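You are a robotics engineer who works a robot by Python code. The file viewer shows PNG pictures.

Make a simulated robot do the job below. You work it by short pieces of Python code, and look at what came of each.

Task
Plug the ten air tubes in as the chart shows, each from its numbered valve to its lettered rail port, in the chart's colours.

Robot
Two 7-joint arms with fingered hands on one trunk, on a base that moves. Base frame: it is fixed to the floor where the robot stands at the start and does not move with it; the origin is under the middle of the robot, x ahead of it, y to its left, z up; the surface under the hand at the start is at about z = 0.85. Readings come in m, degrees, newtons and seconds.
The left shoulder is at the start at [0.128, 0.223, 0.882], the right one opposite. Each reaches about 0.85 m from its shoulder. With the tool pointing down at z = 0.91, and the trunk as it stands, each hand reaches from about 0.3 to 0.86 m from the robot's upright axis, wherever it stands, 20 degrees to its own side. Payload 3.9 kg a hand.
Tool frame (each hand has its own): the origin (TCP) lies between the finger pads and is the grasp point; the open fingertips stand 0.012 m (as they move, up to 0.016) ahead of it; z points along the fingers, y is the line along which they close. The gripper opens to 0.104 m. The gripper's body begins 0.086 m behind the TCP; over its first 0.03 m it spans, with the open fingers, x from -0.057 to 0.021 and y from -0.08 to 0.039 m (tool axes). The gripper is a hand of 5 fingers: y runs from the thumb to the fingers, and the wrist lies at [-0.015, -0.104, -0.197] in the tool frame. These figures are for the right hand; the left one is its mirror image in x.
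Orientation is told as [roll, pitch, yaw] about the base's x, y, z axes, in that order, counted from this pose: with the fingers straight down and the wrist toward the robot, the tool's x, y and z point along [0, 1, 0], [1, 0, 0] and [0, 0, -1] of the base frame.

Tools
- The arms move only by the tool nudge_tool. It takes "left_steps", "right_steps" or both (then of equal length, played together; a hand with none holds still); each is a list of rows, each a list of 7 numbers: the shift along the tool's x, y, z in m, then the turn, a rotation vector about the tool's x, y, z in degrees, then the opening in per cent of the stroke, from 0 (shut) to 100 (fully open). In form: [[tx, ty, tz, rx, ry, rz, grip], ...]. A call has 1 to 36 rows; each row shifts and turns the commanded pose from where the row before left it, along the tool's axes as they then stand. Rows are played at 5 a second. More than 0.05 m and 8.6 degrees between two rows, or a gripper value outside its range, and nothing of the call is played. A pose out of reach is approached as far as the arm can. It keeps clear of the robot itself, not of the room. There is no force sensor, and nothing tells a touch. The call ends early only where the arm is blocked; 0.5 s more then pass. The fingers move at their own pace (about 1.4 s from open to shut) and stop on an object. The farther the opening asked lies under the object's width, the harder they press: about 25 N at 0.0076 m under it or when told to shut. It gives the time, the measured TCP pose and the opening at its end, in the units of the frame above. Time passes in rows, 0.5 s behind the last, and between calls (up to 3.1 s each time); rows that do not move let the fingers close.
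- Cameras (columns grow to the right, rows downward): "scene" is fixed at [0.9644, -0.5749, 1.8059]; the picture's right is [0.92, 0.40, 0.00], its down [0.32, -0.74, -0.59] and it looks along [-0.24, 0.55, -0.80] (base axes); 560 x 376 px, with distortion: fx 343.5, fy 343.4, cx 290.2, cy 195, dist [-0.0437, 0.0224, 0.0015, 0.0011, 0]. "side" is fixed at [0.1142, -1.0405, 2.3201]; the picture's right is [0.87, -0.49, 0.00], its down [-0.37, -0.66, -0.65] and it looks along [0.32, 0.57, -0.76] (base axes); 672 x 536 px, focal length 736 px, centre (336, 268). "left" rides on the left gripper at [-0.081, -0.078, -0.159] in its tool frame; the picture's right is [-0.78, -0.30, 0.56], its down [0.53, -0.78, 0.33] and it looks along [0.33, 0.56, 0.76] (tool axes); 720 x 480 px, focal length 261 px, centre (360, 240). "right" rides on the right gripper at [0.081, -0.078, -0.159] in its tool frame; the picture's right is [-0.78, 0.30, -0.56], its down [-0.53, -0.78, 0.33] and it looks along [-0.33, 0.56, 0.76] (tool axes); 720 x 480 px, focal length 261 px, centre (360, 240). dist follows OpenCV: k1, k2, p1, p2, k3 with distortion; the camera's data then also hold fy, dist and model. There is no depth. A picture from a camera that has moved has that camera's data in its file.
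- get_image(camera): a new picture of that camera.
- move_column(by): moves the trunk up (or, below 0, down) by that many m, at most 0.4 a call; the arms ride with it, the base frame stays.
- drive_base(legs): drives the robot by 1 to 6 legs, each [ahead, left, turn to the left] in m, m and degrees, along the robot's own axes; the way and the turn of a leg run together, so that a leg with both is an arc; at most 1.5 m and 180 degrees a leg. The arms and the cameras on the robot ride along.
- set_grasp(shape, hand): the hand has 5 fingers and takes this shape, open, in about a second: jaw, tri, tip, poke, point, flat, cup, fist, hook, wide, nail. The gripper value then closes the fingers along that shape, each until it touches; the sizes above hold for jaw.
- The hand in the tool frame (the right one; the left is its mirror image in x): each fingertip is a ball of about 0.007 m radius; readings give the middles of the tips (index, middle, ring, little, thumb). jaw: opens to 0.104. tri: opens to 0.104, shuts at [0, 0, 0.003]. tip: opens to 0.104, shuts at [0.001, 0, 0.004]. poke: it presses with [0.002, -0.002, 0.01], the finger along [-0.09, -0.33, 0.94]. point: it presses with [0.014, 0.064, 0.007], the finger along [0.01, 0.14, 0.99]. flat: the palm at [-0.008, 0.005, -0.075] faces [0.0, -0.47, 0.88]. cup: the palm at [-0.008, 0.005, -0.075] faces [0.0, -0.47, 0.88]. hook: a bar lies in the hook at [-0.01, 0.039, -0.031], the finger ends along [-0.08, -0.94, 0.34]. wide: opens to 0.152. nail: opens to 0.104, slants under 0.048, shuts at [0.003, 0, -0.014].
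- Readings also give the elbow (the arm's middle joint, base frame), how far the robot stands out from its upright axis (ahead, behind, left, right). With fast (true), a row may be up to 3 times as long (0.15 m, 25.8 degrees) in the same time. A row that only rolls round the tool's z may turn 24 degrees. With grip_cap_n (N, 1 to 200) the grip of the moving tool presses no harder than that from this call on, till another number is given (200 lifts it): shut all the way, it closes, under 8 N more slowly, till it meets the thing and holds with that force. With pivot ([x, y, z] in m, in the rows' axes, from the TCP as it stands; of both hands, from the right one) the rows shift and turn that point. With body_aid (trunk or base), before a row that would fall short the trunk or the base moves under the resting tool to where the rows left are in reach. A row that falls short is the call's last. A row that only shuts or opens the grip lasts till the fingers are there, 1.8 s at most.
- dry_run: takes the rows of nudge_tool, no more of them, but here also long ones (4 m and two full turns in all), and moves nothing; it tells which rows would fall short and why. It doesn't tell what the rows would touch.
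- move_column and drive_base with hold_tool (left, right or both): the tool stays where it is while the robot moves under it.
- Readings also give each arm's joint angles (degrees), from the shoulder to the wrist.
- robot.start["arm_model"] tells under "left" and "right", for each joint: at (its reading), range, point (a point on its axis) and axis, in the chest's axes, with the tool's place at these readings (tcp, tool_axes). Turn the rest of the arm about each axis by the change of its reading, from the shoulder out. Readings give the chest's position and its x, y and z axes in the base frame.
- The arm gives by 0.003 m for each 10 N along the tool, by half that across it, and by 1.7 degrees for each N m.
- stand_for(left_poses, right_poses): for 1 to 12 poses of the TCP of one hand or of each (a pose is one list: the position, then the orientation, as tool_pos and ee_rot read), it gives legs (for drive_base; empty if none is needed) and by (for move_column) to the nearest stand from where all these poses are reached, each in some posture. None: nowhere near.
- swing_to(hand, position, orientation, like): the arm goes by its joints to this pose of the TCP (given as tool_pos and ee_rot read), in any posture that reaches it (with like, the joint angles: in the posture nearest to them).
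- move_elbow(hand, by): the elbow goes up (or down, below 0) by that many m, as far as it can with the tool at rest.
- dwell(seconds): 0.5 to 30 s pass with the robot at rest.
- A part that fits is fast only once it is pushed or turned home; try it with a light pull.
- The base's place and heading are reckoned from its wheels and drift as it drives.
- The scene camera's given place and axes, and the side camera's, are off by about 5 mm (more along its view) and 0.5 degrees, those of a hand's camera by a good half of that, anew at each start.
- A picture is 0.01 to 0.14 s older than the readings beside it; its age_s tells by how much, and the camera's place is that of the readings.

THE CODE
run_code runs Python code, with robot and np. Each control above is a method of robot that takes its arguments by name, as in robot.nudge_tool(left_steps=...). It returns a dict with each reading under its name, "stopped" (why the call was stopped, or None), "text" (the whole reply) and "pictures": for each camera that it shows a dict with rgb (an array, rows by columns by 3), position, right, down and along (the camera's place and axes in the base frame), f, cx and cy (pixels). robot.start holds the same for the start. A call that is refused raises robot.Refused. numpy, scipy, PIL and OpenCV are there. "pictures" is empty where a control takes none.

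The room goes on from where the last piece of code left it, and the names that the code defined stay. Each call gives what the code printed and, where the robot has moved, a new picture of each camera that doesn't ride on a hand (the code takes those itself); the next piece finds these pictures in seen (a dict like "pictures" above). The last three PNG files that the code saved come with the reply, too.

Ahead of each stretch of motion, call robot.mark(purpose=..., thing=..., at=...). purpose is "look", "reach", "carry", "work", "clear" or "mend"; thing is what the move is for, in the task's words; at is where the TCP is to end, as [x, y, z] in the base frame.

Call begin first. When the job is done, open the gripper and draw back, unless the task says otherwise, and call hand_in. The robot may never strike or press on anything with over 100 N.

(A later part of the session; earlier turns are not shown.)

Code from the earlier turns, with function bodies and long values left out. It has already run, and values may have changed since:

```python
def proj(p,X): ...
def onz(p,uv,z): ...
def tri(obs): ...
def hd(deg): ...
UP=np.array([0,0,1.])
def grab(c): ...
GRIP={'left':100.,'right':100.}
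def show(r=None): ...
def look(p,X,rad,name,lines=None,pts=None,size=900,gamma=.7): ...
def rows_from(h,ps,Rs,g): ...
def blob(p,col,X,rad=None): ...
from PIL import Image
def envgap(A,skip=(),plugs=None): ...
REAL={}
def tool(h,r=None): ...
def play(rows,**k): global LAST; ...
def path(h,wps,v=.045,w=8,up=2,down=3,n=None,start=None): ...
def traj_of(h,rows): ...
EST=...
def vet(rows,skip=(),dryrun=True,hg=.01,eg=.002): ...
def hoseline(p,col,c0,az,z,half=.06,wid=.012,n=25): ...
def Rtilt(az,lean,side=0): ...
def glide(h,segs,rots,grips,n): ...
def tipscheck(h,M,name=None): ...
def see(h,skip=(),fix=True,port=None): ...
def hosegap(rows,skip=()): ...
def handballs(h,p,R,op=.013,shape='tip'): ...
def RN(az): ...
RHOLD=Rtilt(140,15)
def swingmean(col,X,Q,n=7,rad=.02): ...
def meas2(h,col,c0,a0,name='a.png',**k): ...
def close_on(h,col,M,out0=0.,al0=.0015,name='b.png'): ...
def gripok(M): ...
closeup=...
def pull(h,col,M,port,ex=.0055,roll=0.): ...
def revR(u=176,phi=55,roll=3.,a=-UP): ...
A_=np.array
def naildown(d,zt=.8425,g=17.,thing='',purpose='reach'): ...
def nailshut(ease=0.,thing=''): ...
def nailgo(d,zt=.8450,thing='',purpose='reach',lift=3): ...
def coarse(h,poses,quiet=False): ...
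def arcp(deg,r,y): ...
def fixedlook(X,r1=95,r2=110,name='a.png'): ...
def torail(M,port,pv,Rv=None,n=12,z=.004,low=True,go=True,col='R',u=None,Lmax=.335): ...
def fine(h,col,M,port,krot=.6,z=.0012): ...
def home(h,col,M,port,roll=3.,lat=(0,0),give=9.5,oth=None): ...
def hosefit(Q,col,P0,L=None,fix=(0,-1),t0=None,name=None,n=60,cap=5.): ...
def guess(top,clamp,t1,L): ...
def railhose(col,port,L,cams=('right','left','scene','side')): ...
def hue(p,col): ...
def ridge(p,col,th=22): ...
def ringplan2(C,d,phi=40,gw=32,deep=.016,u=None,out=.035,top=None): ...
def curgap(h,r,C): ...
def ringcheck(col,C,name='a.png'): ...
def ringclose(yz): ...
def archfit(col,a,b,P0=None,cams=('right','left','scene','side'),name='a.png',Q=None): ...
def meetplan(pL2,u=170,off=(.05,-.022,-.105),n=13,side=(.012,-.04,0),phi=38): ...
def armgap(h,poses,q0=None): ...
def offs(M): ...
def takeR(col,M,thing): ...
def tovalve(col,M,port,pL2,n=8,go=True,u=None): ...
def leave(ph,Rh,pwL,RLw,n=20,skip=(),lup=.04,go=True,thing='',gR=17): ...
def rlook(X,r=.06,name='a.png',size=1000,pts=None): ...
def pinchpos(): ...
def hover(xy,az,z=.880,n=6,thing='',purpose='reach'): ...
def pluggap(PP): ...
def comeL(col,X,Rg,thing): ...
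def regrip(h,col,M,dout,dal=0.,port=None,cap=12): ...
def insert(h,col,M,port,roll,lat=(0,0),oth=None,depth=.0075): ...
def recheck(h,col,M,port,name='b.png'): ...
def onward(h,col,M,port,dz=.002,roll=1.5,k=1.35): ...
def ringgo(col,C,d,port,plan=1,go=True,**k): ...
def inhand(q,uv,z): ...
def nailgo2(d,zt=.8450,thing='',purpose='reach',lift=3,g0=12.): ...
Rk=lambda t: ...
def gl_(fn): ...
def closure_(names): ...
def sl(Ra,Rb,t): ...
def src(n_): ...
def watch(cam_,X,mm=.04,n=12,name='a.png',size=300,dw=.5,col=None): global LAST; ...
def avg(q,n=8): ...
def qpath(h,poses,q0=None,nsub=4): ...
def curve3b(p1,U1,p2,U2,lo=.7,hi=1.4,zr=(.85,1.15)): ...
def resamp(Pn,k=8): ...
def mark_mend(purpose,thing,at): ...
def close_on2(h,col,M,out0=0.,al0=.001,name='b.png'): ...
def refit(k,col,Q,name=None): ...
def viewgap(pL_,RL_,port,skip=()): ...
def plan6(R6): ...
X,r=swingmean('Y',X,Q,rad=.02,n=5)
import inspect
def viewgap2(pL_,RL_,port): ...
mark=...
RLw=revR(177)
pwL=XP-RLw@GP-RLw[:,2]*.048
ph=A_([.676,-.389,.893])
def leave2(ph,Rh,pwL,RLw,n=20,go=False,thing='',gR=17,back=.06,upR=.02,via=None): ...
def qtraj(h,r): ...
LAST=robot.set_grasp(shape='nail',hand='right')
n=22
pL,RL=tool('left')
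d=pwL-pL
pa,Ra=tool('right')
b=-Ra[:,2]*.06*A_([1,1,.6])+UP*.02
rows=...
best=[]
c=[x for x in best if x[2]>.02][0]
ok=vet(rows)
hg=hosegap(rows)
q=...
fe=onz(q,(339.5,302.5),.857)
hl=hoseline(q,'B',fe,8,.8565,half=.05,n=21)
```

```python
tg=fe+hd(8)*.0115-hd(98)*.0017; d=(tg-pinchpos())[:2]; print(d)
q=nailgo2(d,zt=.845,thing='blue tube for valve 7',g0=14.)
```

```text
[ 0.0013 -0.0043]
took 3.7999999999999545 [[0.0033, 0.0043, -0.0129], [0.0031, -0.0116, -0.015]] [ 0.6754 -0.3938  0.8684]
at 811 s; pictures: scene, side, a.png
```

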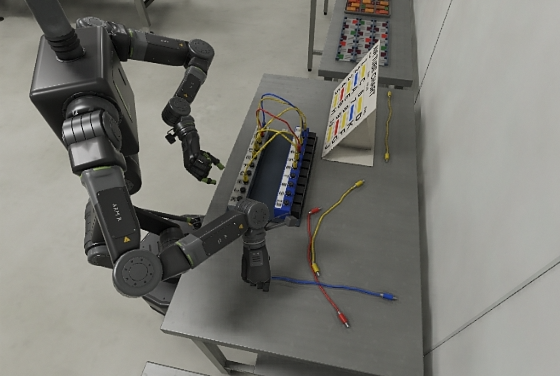

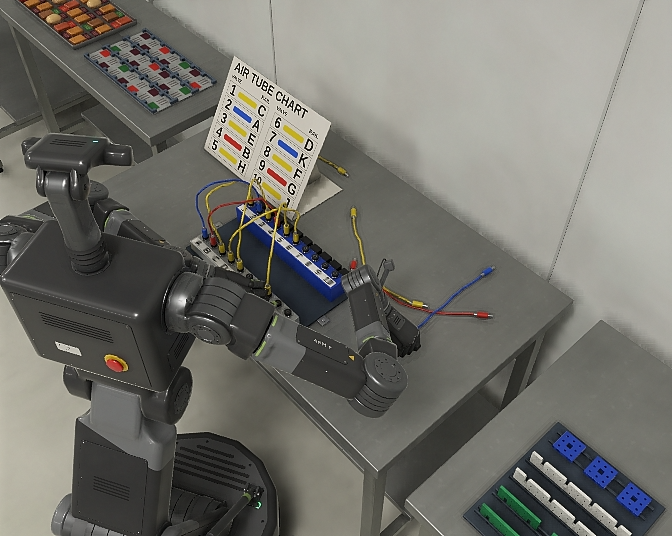

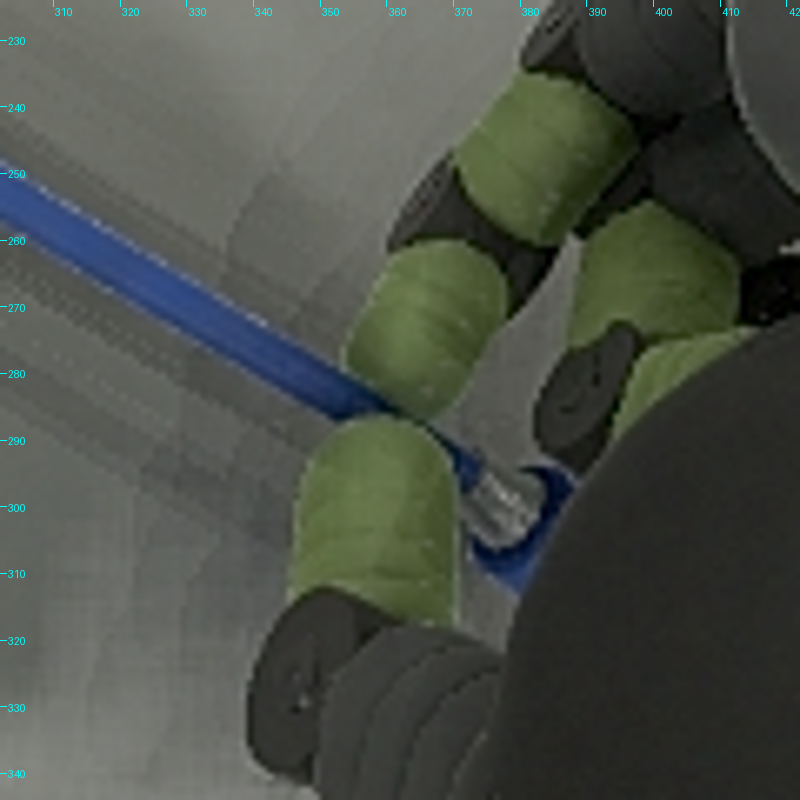

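```python
W=[(A_([.685,-.39,.92]),Rtilt(25,-5),0),(A_([.74,-.385,1.04]),Rtilt(42,-10),0),(A_([.82,-.375,1.15]),Rtilt(65,-5),0),(A_([.84,-.36,1.235]),Rtilt(90,5),0),(A_([.72,-.30,1.28]),Rtilt(120,15),0),(A_([.567,-.198,1.295]),RHOLD,0)]
ps,Rs,g=path('right',W,v=.036,w=7,up=3,down=6); rows={'right':rows_from('right',ps,Rs,0.)}
ok=vet(rows); print(np.linalg.norm(np.diff(ps,axis=0),axis=1).round(3)); print(min(armgap('right',list(zip(ps,Rs)))))
if ok and len(ps)<=36:
    mark('carry','blue tube, hanging plug to the left hand',ps[-1]); play(rows); EST['right']=None; show()
    q=grab('left'); Image.fromarray(q['rgb']).resize((1080,720)).save('a.png')
```

```text
27 rows; hands gap 0.156 at 0 env {'right': (0.012, 0)}
  right margin 1.0 joint 6 jump 9.0 min|q6| 99.0 err 0.0001 end [64, 63, -5, 120, 102, -110, 38] row max 0.039 6.9
[0.019 0.03  0.035 0.036 0.036 0.035 0.038 0.038 0.033 0.027 0.026 0.024 0.019 0.016 0.026 0.036 0.039 0.035 0.033 0.034 0.034 0.029 0.023 0.017 0.01  0.003]
(0.163, 0.216)
left: p [ 0.4746 -0.1437  1.0074] open 0.0438 q [64.0, 10.3, -100.4, 123.9, 8.7, -46.4, -5.0] elbow [0.289 0.28  1.124]
right: p [ 0.5687 -0.1978  1.2941] open 0.0 q [67.3, 71.5, -13.4, 120.2, 106.4, -101.7, 35.5] elbow [ 0.518 -0.504  1.245]
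t 817.4 stopped None chest z 1.2696
at 818 s; pictures: scene, side, a.png
```

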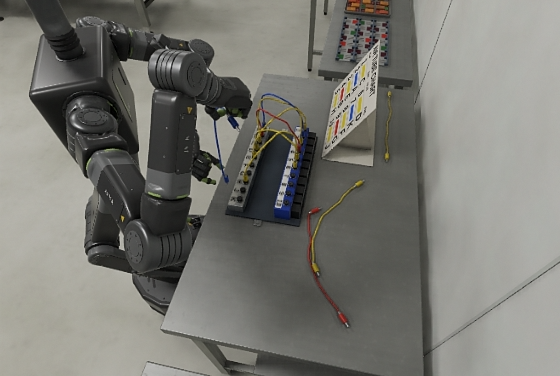

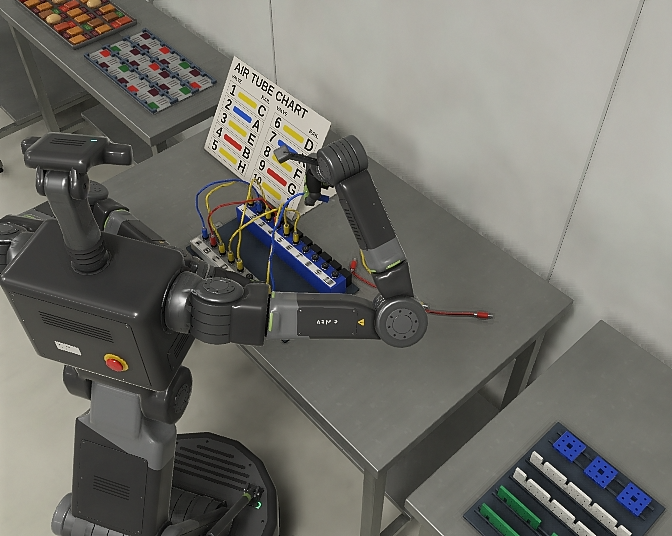

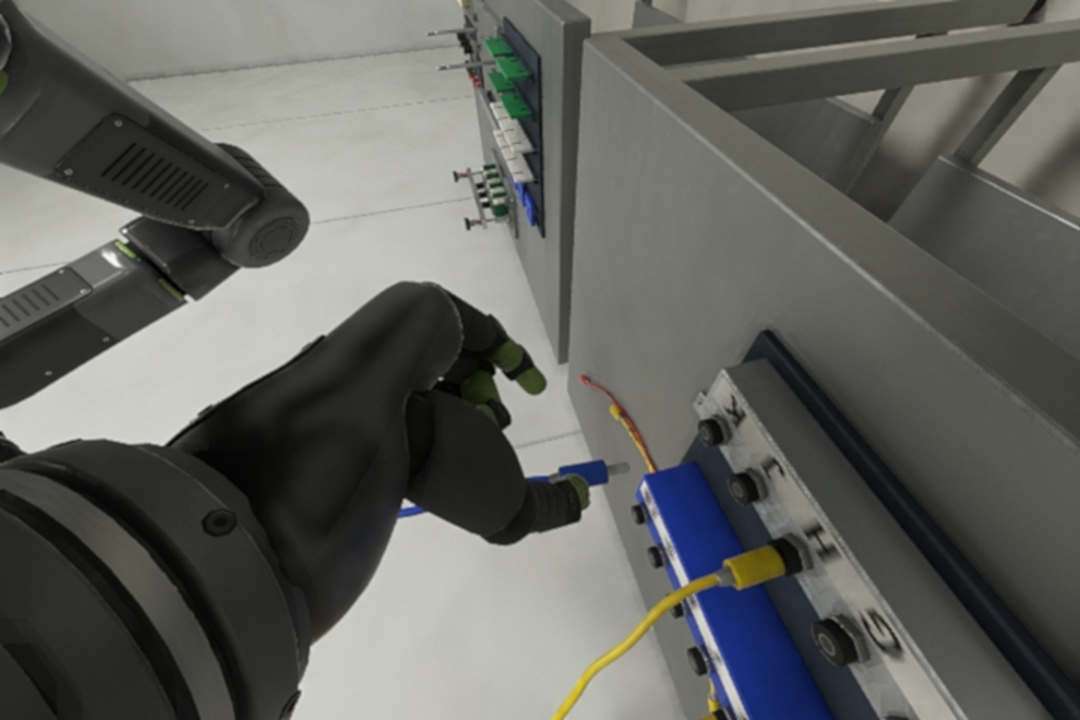

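```python
for n_ in ['meas2','swingmean','tri','tipscheck','regrip','blobs']:
    try: print(src(n_) or '')
    except Exception as e: print(n_,'ERR',e)
Qa=[see('left'),see('right',fix=False),grab('scene')]
X=tri([Qa[0],Qa[2]],[(583/1.5,472/1.5),(226,179)]); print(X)
Image.fromarray(Qa[1]['rgb']).resize((1080,720)).save('b.png')
```

```text
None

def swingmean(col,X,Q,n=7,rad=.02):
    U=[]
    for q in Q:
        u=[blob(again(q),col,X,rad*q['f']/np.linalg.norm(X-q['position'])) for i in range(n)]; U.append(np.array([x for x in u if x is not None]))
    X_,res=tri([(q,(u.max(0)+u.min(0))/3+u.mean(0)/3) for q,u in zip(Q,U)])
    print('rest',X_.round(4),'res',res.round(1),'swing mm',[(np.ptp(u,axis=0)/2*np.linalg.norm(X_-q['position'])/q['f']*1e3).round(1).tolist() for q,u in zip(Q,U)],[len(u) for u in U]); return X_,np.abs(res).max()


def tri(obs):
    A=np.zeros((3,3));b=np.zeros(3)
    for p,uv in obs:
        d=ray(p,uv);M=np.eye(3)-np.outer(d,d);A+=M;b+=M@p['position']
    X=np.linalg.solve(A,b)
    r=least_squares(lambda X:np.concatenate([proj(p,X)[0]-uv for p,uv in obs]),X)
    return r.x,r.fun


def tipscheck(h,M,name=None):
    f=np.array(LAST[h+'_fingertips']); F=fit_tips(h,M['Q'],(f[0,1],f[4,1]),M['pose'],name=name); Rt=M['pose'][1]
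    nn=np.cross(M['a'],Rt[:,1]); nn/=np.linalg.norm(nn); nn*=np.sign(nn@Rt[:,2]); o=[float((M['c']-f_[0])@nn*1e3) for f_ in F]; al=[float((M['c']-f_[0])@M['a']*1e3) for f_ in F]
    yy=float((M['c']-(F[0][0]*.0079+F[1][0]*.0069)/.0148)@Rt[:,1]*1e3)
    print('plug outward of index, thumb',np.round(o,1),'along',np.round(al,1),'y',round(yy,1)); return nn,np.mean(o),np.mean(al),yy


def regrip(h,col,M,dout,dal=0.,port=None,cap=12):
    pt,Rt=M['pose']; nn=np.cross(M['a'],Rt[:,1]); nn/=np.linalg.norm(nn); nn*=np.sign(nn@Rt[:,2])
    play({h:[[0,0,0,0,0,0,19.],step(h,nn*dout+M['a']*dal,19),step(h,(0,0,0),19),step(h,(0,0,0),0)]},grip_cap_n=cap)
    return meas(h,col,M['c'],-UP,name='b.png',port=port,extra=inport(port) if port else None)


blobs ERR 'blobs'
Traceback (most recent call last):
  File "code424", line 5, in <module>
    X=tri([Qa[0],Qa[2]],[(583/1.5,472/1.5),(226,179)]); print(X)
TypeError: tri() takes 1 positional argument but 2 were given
at 821 s; pictures: none, as the robot has not moved
```

```python
Qa=[see('left'),see('right',fix=False),grab('scene')]
X0=A_([.525,-.135,.978])
ims=[look(q_,X0,.07*q_['f']/np.linalg.norm(X0-q_['position']),None,size=600,pts=proj(q_,X0[None])).resize((600,600)) for q_ in Qa]
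W_=Image.new('RGB',(1800,600)); [W_.paste(i,(600*j,0)) for j,i in enumerate(ims)]; W_.save('a.png')
try: X,r_=swingmean('B',X0,[Qa[0],Qa[2]],rad=.035)
except Exception as e: print(e)
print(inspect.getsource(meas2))
```

```text
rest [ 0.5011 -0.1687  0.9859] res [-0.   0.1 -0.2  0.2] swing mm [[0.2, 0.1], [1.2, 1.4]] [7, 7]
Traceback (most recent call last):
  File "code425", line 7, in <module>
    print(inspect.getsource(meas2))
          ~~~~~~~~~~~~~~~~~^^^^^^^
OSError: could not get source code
at 821 s; pictures: a.png
```

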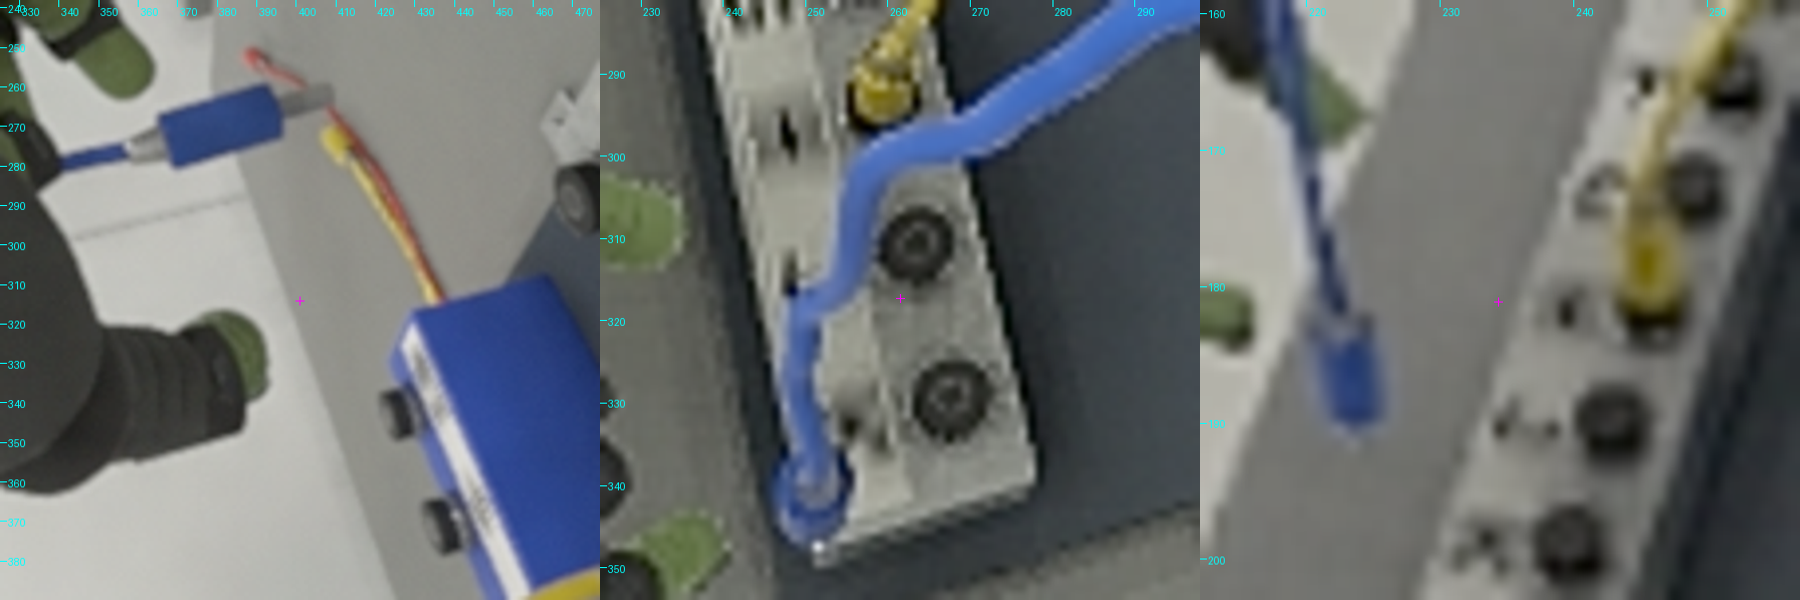

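```python
def spot(col,X,cams=('left','scene'),rad=.04):
    Q_=[see(c_,fix=False) if c_ in('left','right') else grab(c_) for c_ in cams]
    U=[blob(q_,col,X,rad*q_['f']/np.linalg.norm(X-q_['position'])) for q_ in Q_]
    return tri([(q_,u_) for q_,u_ in zip(Q_,U)])
LAST=robot.dwell(seconds=7)
X0=A_([.512,-.15,.984])
for i in range(3):
    print(LAST['t'],spot('B',X0,rad=.03)); 
    if i<2: LAST=robot.dwell(seconds=.5)
```

```text
828.4 (array([ 0.5114, -0.1522,  0.985 ]), array([-0.014 ,  0.0709, -0.1562,  0.2059]))
829.8 (array([ 0.5063, -0.144 ,  0.9863]), array([ 0.2364, -1.1055,  2.4894, -3.443 ]))
831.2 (array([ 0.5122, -0.1562,  0.9842]), array([ 0.026 , -0.139 ,  0.3061, -0.3913]))
at 832 s; pictures: scene, side
```

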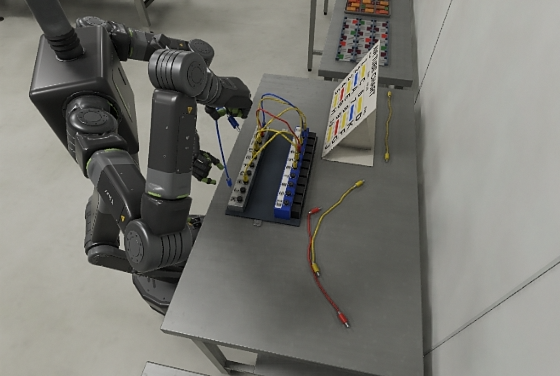

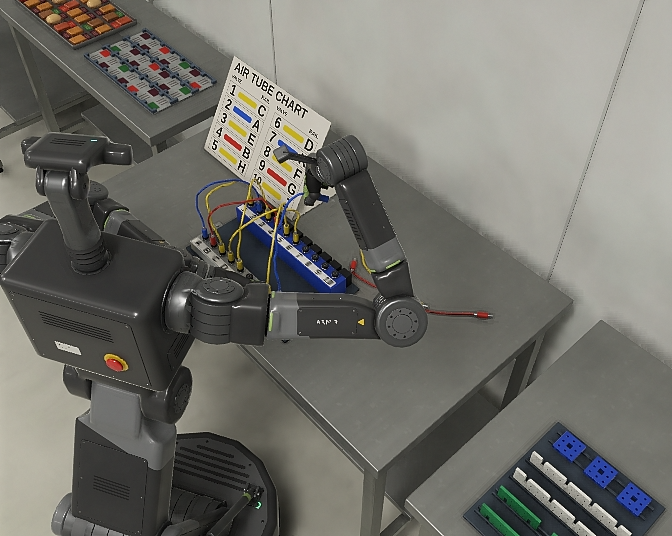

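```python
LAST=robot.dwell(seconds=6)
S_=[]
for i in range(3):
    s_=spot('B',A_([.51,-.15,.985]),rad=.025); S_.append(s_[0]); print(LAST['t'],s_)
    if i<2: LAST=robot.dwell(seconds=.5)
X=np.mean(S_,0); M=meas2('left','B',X,-UP)
```

```text
840.4 (array([ 0.5113, -0.1564,  0.9842]), array([-0.0592,  0.32  , -0.7087,  0.9006]))
841.8 (array([ 0.5114, -0.1575,  0.9841]), array([-0.0877,  0.4811, -1.0653,  1.3426]))
842.9 (array([ 0.5107, -0.157 ,  0.9841]), array([ 0.0216, -0.1185,  0.2635, -0.3324]))
fit [ 0.5088 -0.1555  0.9853] [ 0.065 -0.052 -0.996] [[65, 38, 0], [26, 0, 5]] [[-0.22, -0.18, None], [0.04, None, -0.26]]
left in hand: c [ 0.4 10.5 40.6] a [-0.782 -0.006  0.624] phi 51.4 | outward 29.2 along 22.7
cams [(6, [0.6, 0.2, -0.4]), (16, [-0.2, 0.3, 0.5])] open 0.0438
fit [ 0.5119 -0.1535  0.985 ] [ 0.07  -0.014 -0.997] [[31, 12, 0], [19, 0, 7]] [[-0.09, 0.24, None], [-0.12, None, -0.6]]
moved [ 3.1  1.9 -0.3]
left in hand: c [ 1.1  9.4 41.9] a [-0.781 -0.026  0.624] phi 51.3 | outward 30.6 along 22.8
at 844 s; pictures: scene, side, a.png
```

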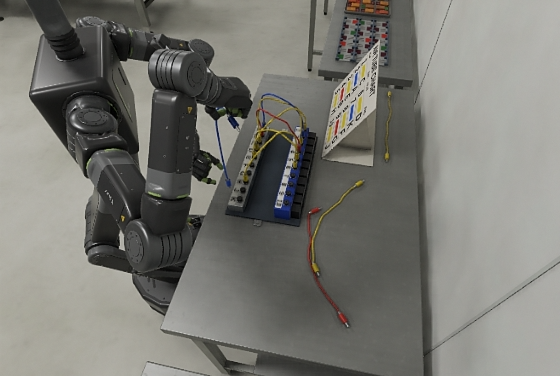

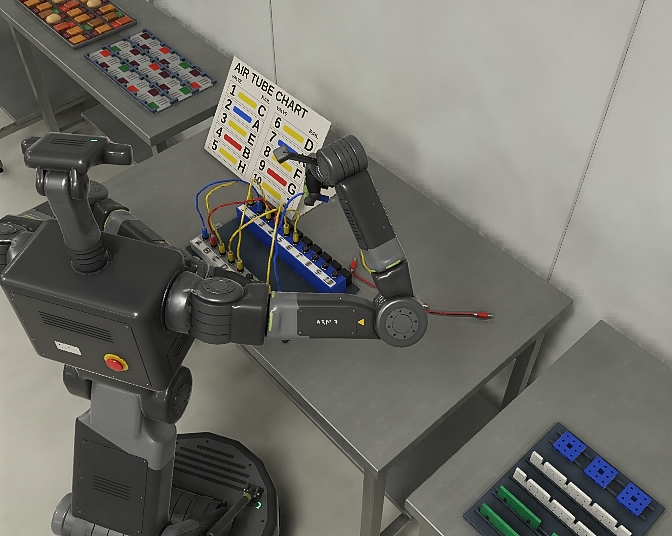

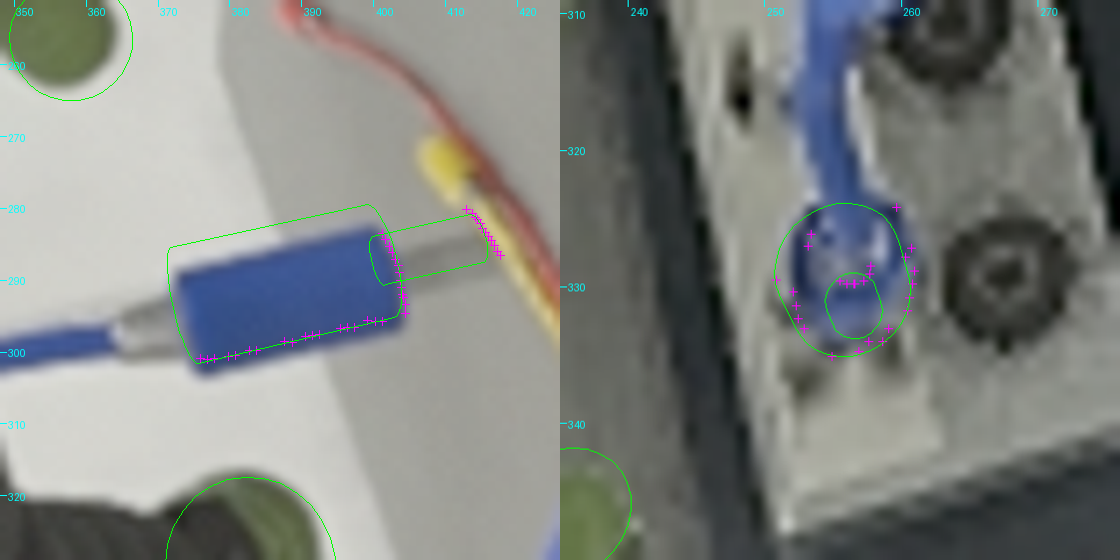

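```python
a_=A_([.06,-.02,-.998]); a_/=np.linalg.norm(a_)
M=comeL('B',A_([.511,-.154,.985]),revR(177,a=a_),'blue tube, plug for port K')
```

```text
8 rows; hands gap 0.219 at 1 env {'left': (0.07, 4)}
  left margin 20.0 joint 4 jump 2.0 min|q6| 40.0 err 0.0001 end [61, 8, -100, 115, 4, -40, -5] row max 0.011 0.9
fit [ 0.5098 -0.1527  0.9848] [-0.081  0.032 -0.996] [[47, 57, 0], [18, 0, 3]] [[-0.13, -0.12, None], [-0.11, None, 0.7]]
left in hand: c [-1.9 -1.3  2.9] a [-0.887 -0.096  0.452] phi 63.0 | outward -1.5 along 1.5
cams [(4, [1.7, -1.0, -0.8]), (15, [0.1, 0.2, 0.4])] open 0.0156
fit [ 0.5119 -0.153   0.9849] [ 0.03  -0.017 -0.999] [[58, 50, 0], [22, 0, 0]] [[-0.11, -0.13, None], [-0.22, None, None]]
moved [ 2.2 -0.3  0.1]
left in hand: c [-1.3 -1.2  3.8] a [-0.861 -0.075  0.503] phi 59.7 | outward -0.5 along 1.3
tip [ 0.8 19.5  5. ] 6.89 [29, 14]
tip [  0.8 -16.6   3.6] 7.91 [26, 5]
plug outward of index, thumb [-2.1 -0.8] along [2.8 0.8] y -3.9
at 849 s; pictures: scene, side, a.png
```

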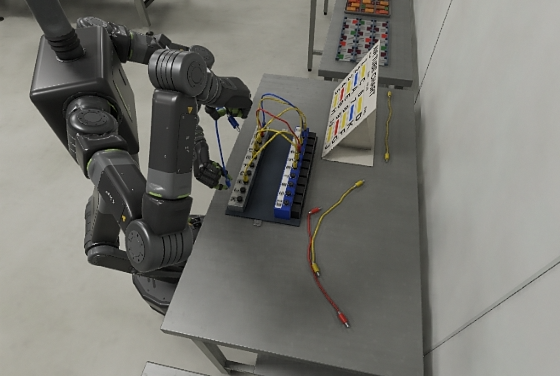

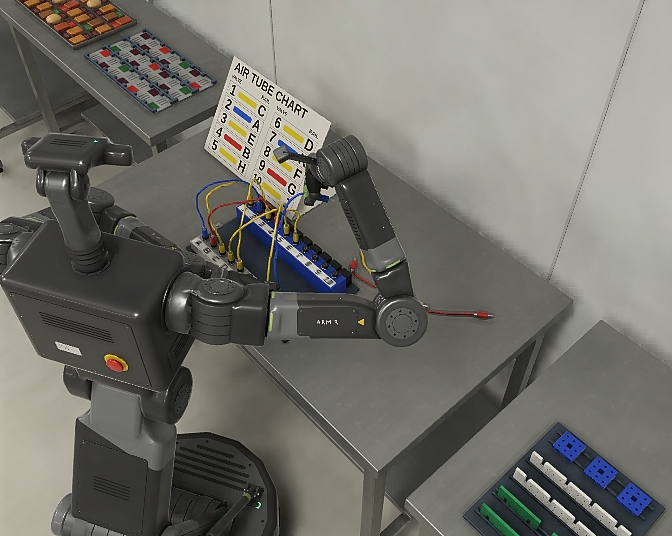

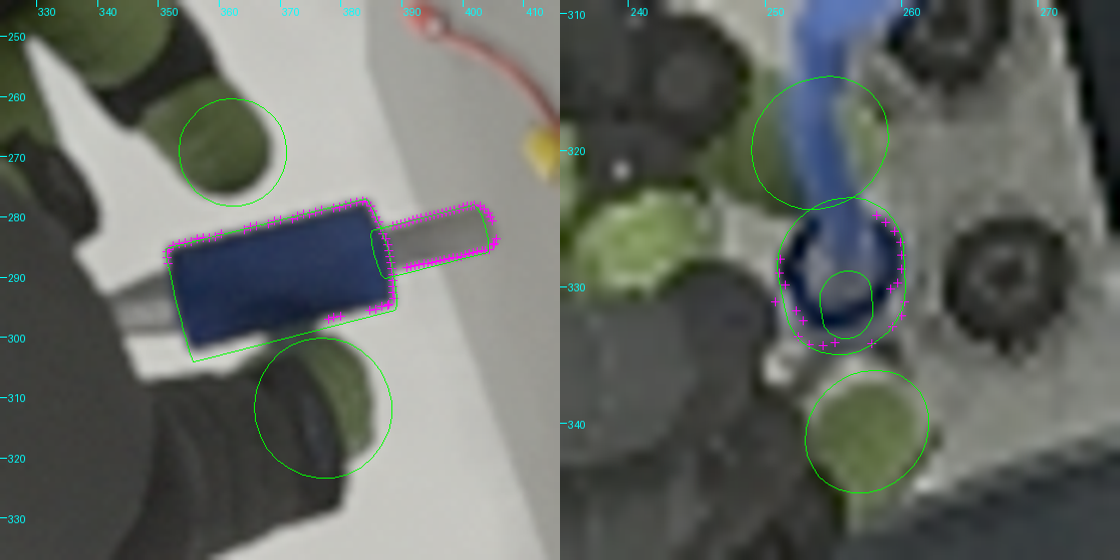

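```python
M['c']=A_([.5112,-.1532,.9849])
M=close_on('left','B',M,out0=-.0003,al0=.001); print(gripok(M)); tipscheck('left',M,None)
```

```text
shift [ 0.3  0.9 -0.3]
fit [ 0.5099 -0.1548  0.985 ] [ 0.057 -0.03  -0.998] [[56, 47, 0], [7, 0, 1]] [[-0.1, -0.2, None], [-0.15, None, 0.0]]
left in hand: c [-1.2  1.2  2.9] a [-0.817 -0.042  0.574] phi 54.9 | outward -1.3 along 0.5
cams [(5, [-0.2, -0.6, 1.5]), (15, [-0.2, 0.2, 0.4])] open 0.0097
plug moved [-1.3 -1.6  0.1]
True
tip [ 0.7 14.9  5.9] 6.89 [16, 19]
tip [ 1.  -9.6  4.2] 7.9 [23, 5]
plug outward of index, thumb [-3.6 -2.4] along [0.4 0.6] y -2.3
at 850 s; pictures: scene, side, b.png
```

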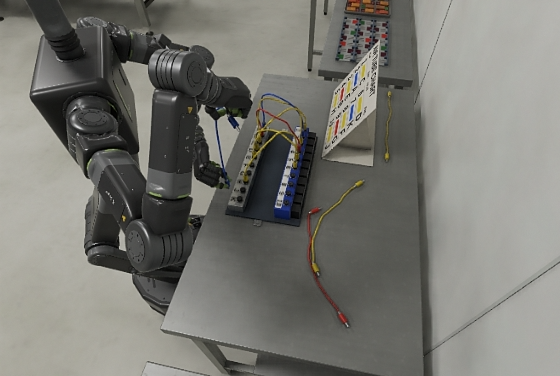

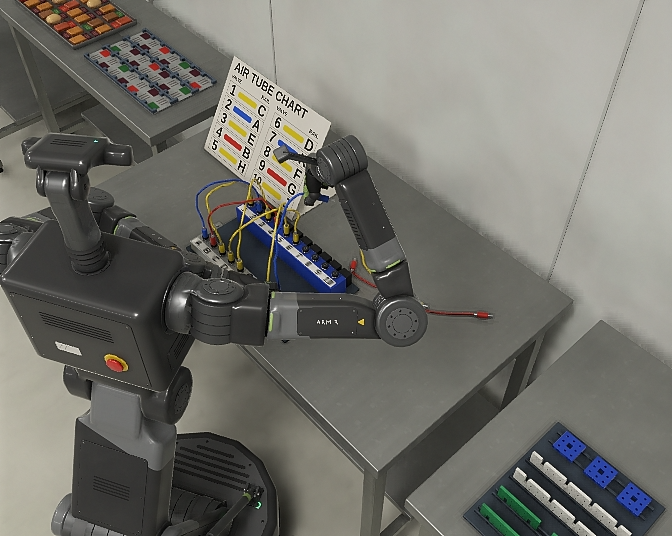

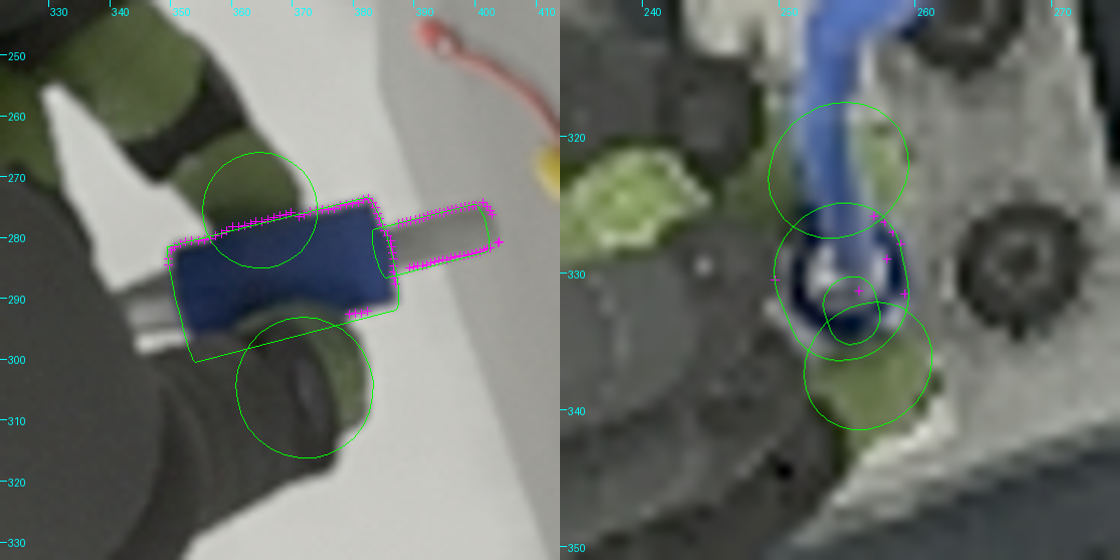

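```python
M['c']=M['c']+A_([.0008,0,0]); pt,Rt=M['pose']; M['H']=(Rt.T@(M['c']-pt),Rt.T@M['a'])
pv=A_([.715,-.21,1.15])
M=torail(M,'K',pv,col='B',n=13,Lmax=.34)
```

```text
13 rows; hands gap 0.202 at 7 env {'left': (0.022, 12), 'right': (0.219, 10)}
  left margin 28.0 joint 4 jump 2.0 min|q6| 32.0 err 0.0001 end [61, 7, -104, 105, 5, -32, -5] row max 0.01 0.5
  right margin 13.0 joint 6 jump 8.0 min|q6| 87.0 err 0.0001 end [49, 58, -17, 72, 111, -101, -10] row max 0.028 3.4
  hoses {'left': (0.046, 12, '5'), 'right': (0.199, 8, '5')}
span 0.305 0.281
fit [ 0.5368 -0.1463  0.9315] [-0.037  0.009 -0.999] [[51, 52, 0], [20, 0, 8]] [[-0.06, -0.13, None], [-0.08, None, 0.19]]
left in hand: c [-1.4  1.4  3.3] a [-0.838 -0.052  0.544] phi 57.0 | outward -1.0 along 0.9
tip - port [-1.2  0.   4. ] tilt 2.2 cams [(3, [1.3, -1.3, -0.2]), (8, [1.3, 1.7, 1.3])] open 0.0097
at 854 s; pictures: scene, side, a.png
```

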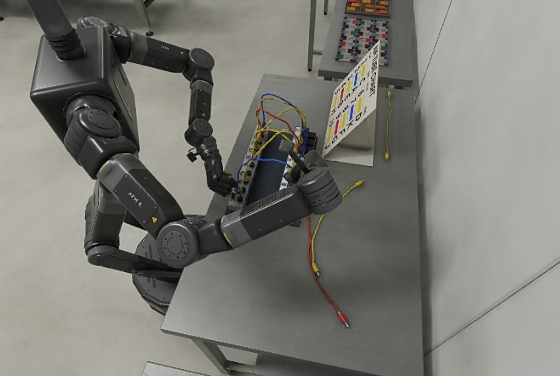

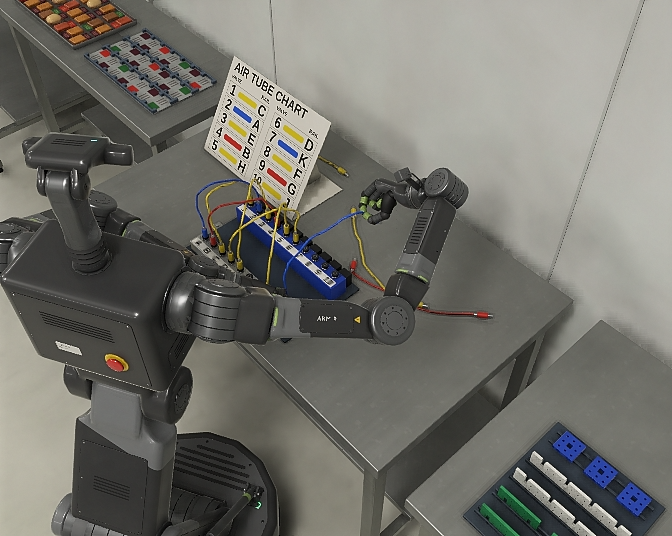

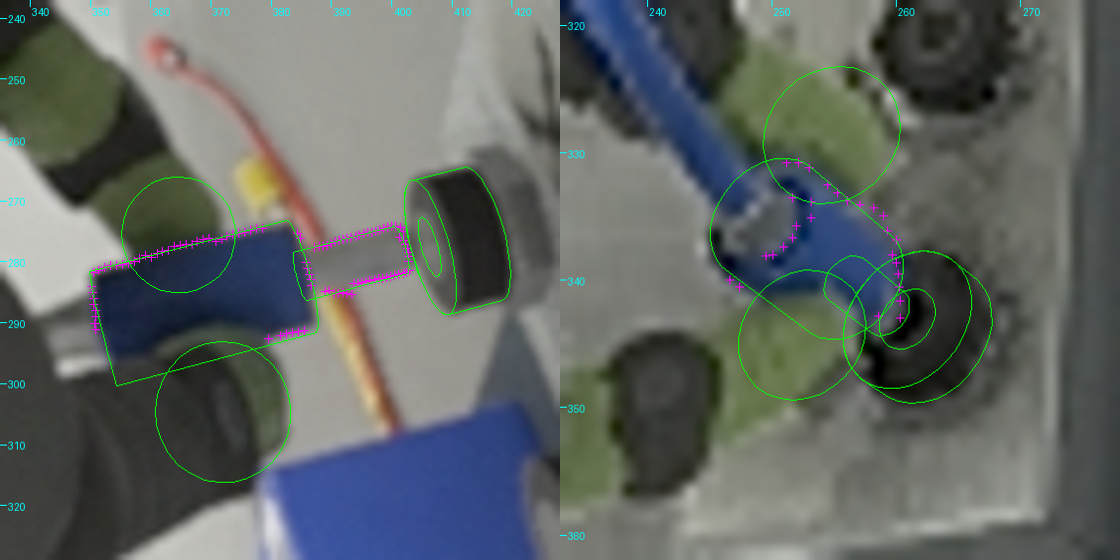

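```python
M=fine('left','B',M,'K'); closeup(M,'K')
```

```text
fit [ 0.5376 -0.1472  0.9291] [ 0.021  0.051 -0.998] [[42, 53, 0], [25, 0, 8]] [[-0.09, -0.16, None], [-0.05, None, 0.05]]
left in hand: c [-0.9  2.   3.3] a [-0.816 -0.099  0.57 ] phi 55.1 | outward -0.7 along 0.3
tip - port [1.2 0.2 1.5] tilt 3.2 cams [(3, [1.9, -0.4, -0.2]), (8, [1.1, 1.7, 1.3])] open 0.0079
at 856 s; pictures: scene, side, a.png, b.png
```

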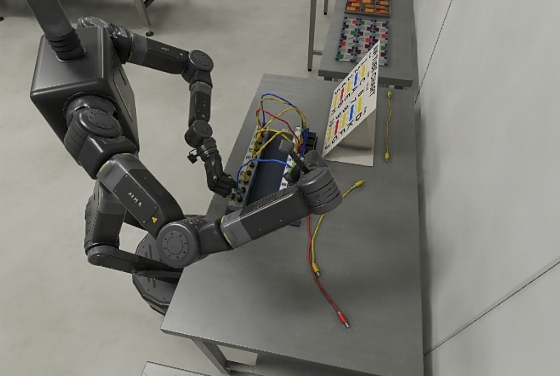

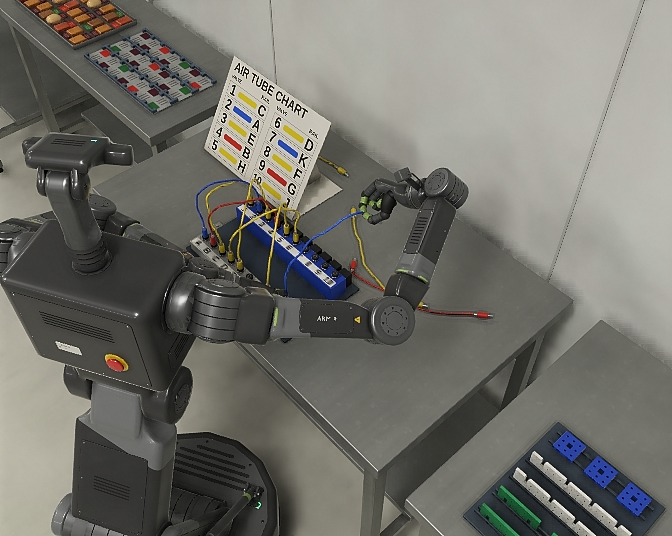

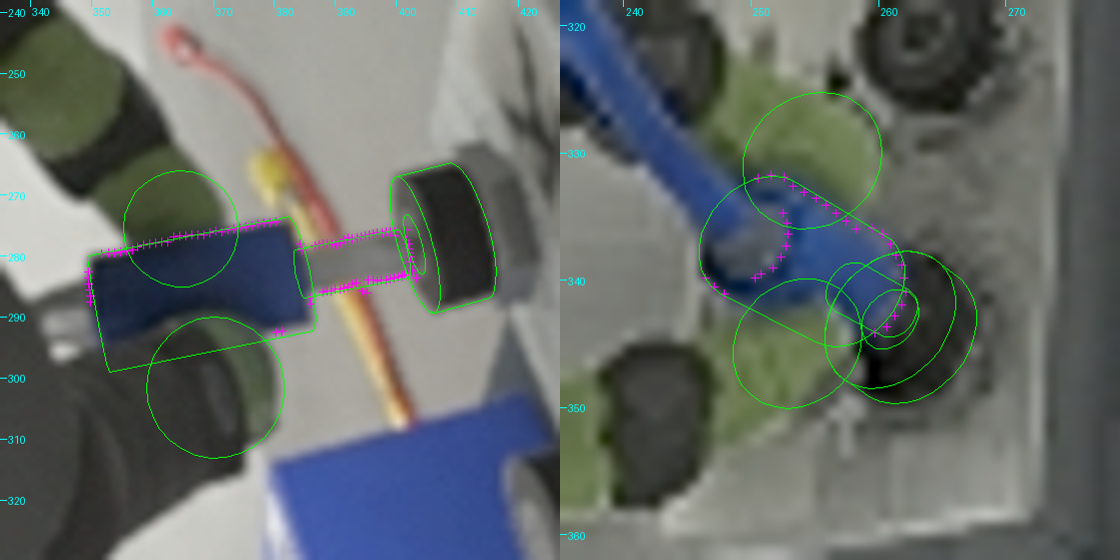

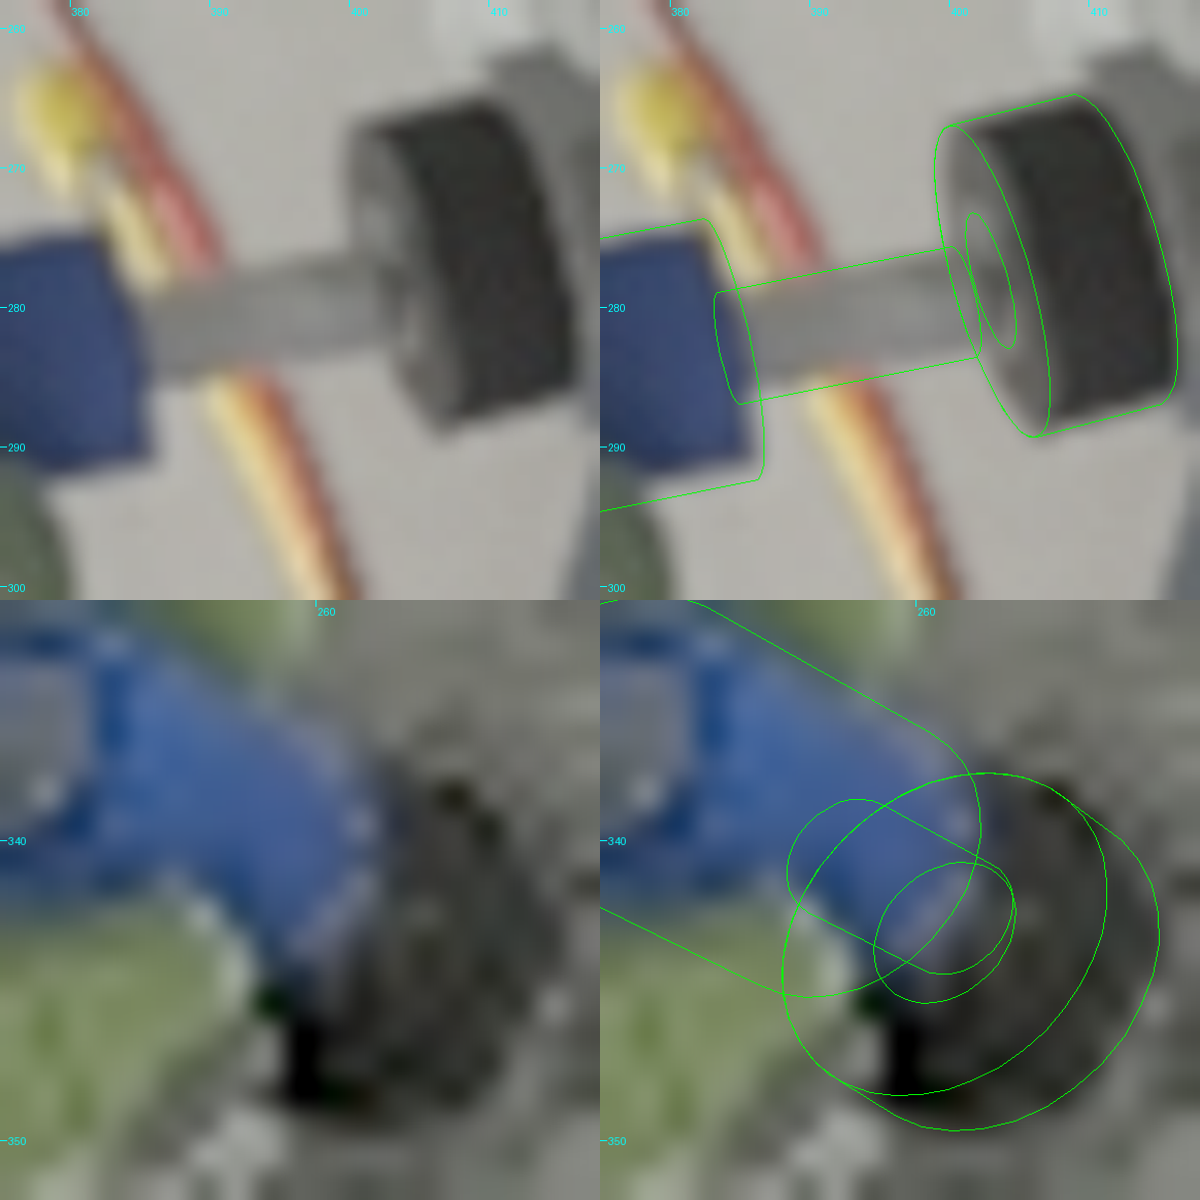

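```python
M['err']=A_([.0007,.0003,.0015])
M=insert('left','B',M,'K',6,lat=(-.001,.0013))
```

```text
fit [ 0.537  -0.1478  0.9236] [ 0.034  0.059 -0.998] [[35, 23, 0], [23, 0, 9]] [[-0.1, -0.34, None], [-0.11, None, 0.03]]
left in hand: c [-0.1  2.2  3. ] a [-0.809 -0.121  0.575] phi 54.6 | outward -0.5 along -0.6
tip - port [ 0.9 -0.2 -3.9] tilt 3.9 cams [(3, [2.2, -0.6, 1.0]), (8, [1.3, 1.8, 1.2])] open 0.0079
give [-0.2 -0.5  2.7] turn [ 0.09 -0.28 -0.2 ]
push 15.6
hands gap 0.241
fit [ 0.537  -0.1468  0.9152] [ 0.013  0.036 -0.999] [[52, 0, 0], [23, 0, 9]] [[0.01, None, None], [0.02, None, 0.01]]
left in hand: c [3.1 2.6 1.8] a [-0.814 -0.19   0.55 ] phi 56.0 | outward 0.3 along -4.0
tip - port [  0.4   0.2 -12.4] tilt 2.2 cams [(3, [1.9, -0.8, 0.4]), (9, [1.9, 0.5, 1.8])] open 0.0074
give [ 0.  -0.9  6.2] turn [-0.16 -0.5  -0.43]
[[-0.001, 0.0115, 0.0043], [0.0059, -0.0105, 0.002]]
at 859 s; pictures: scene, side, b.png
```

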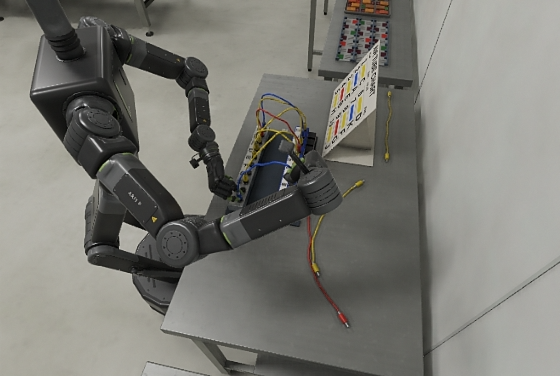

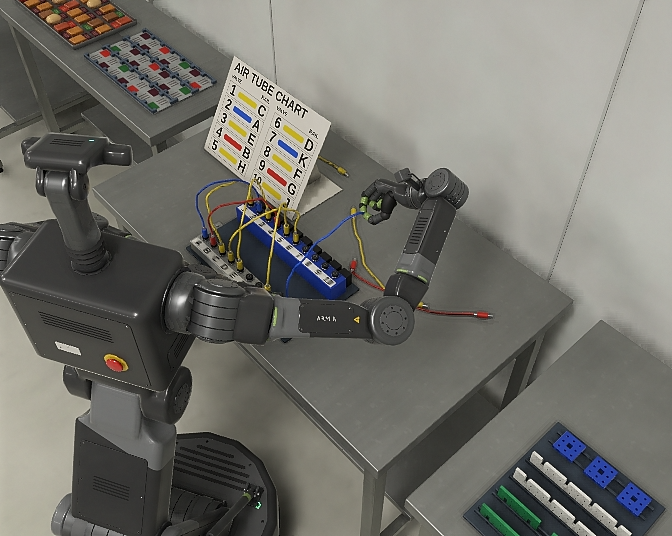

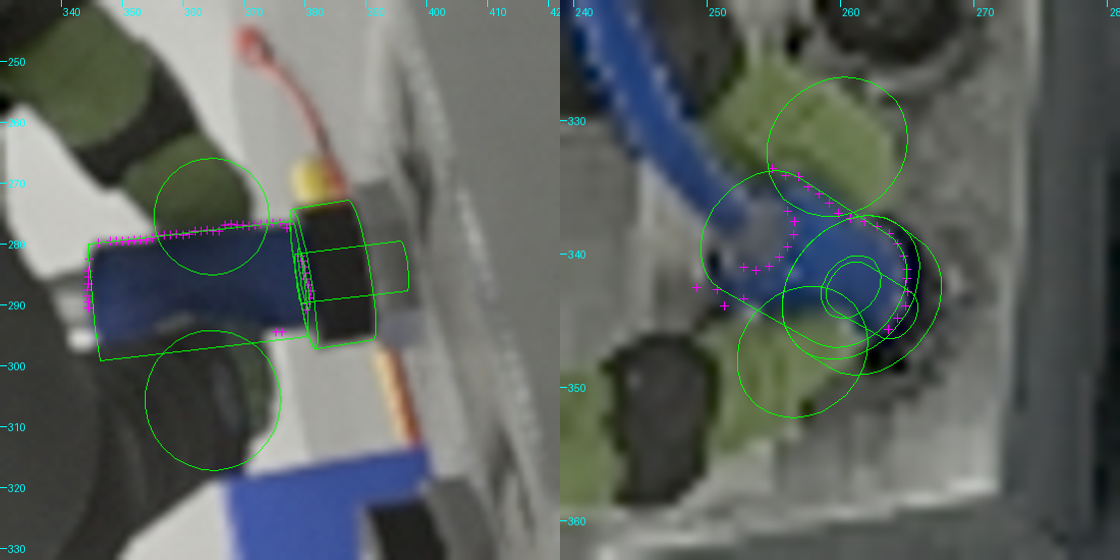

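```python
M=pull('left','B',M,'K',roll=-6)
```

```text
fit [ 0.537  -0.1459  0.9149] [ 0.024 -0.015 -1.   ] [[38, 0, 0], [22, 0, 8]] [[-0.09, None, None], [0.05, None, -0.15]]
left in hand: c [0.2 2.3 3.5] a [-0.815 -0.035  0.578] phi 54.7 | outward -0.0 along -0.3
tip - port [  0.6  -0.3 -12.7] tilt 1.6 cams [(3, [1.1, -1.2, -0.0]), (9, [0.4, 1.1, 0.8])] open 0.0075
give [ 0.2  0.1 -2.1] turn [-0.12  0.02 -0.14]
at 860 s; pictures: scene, side, c.png
```

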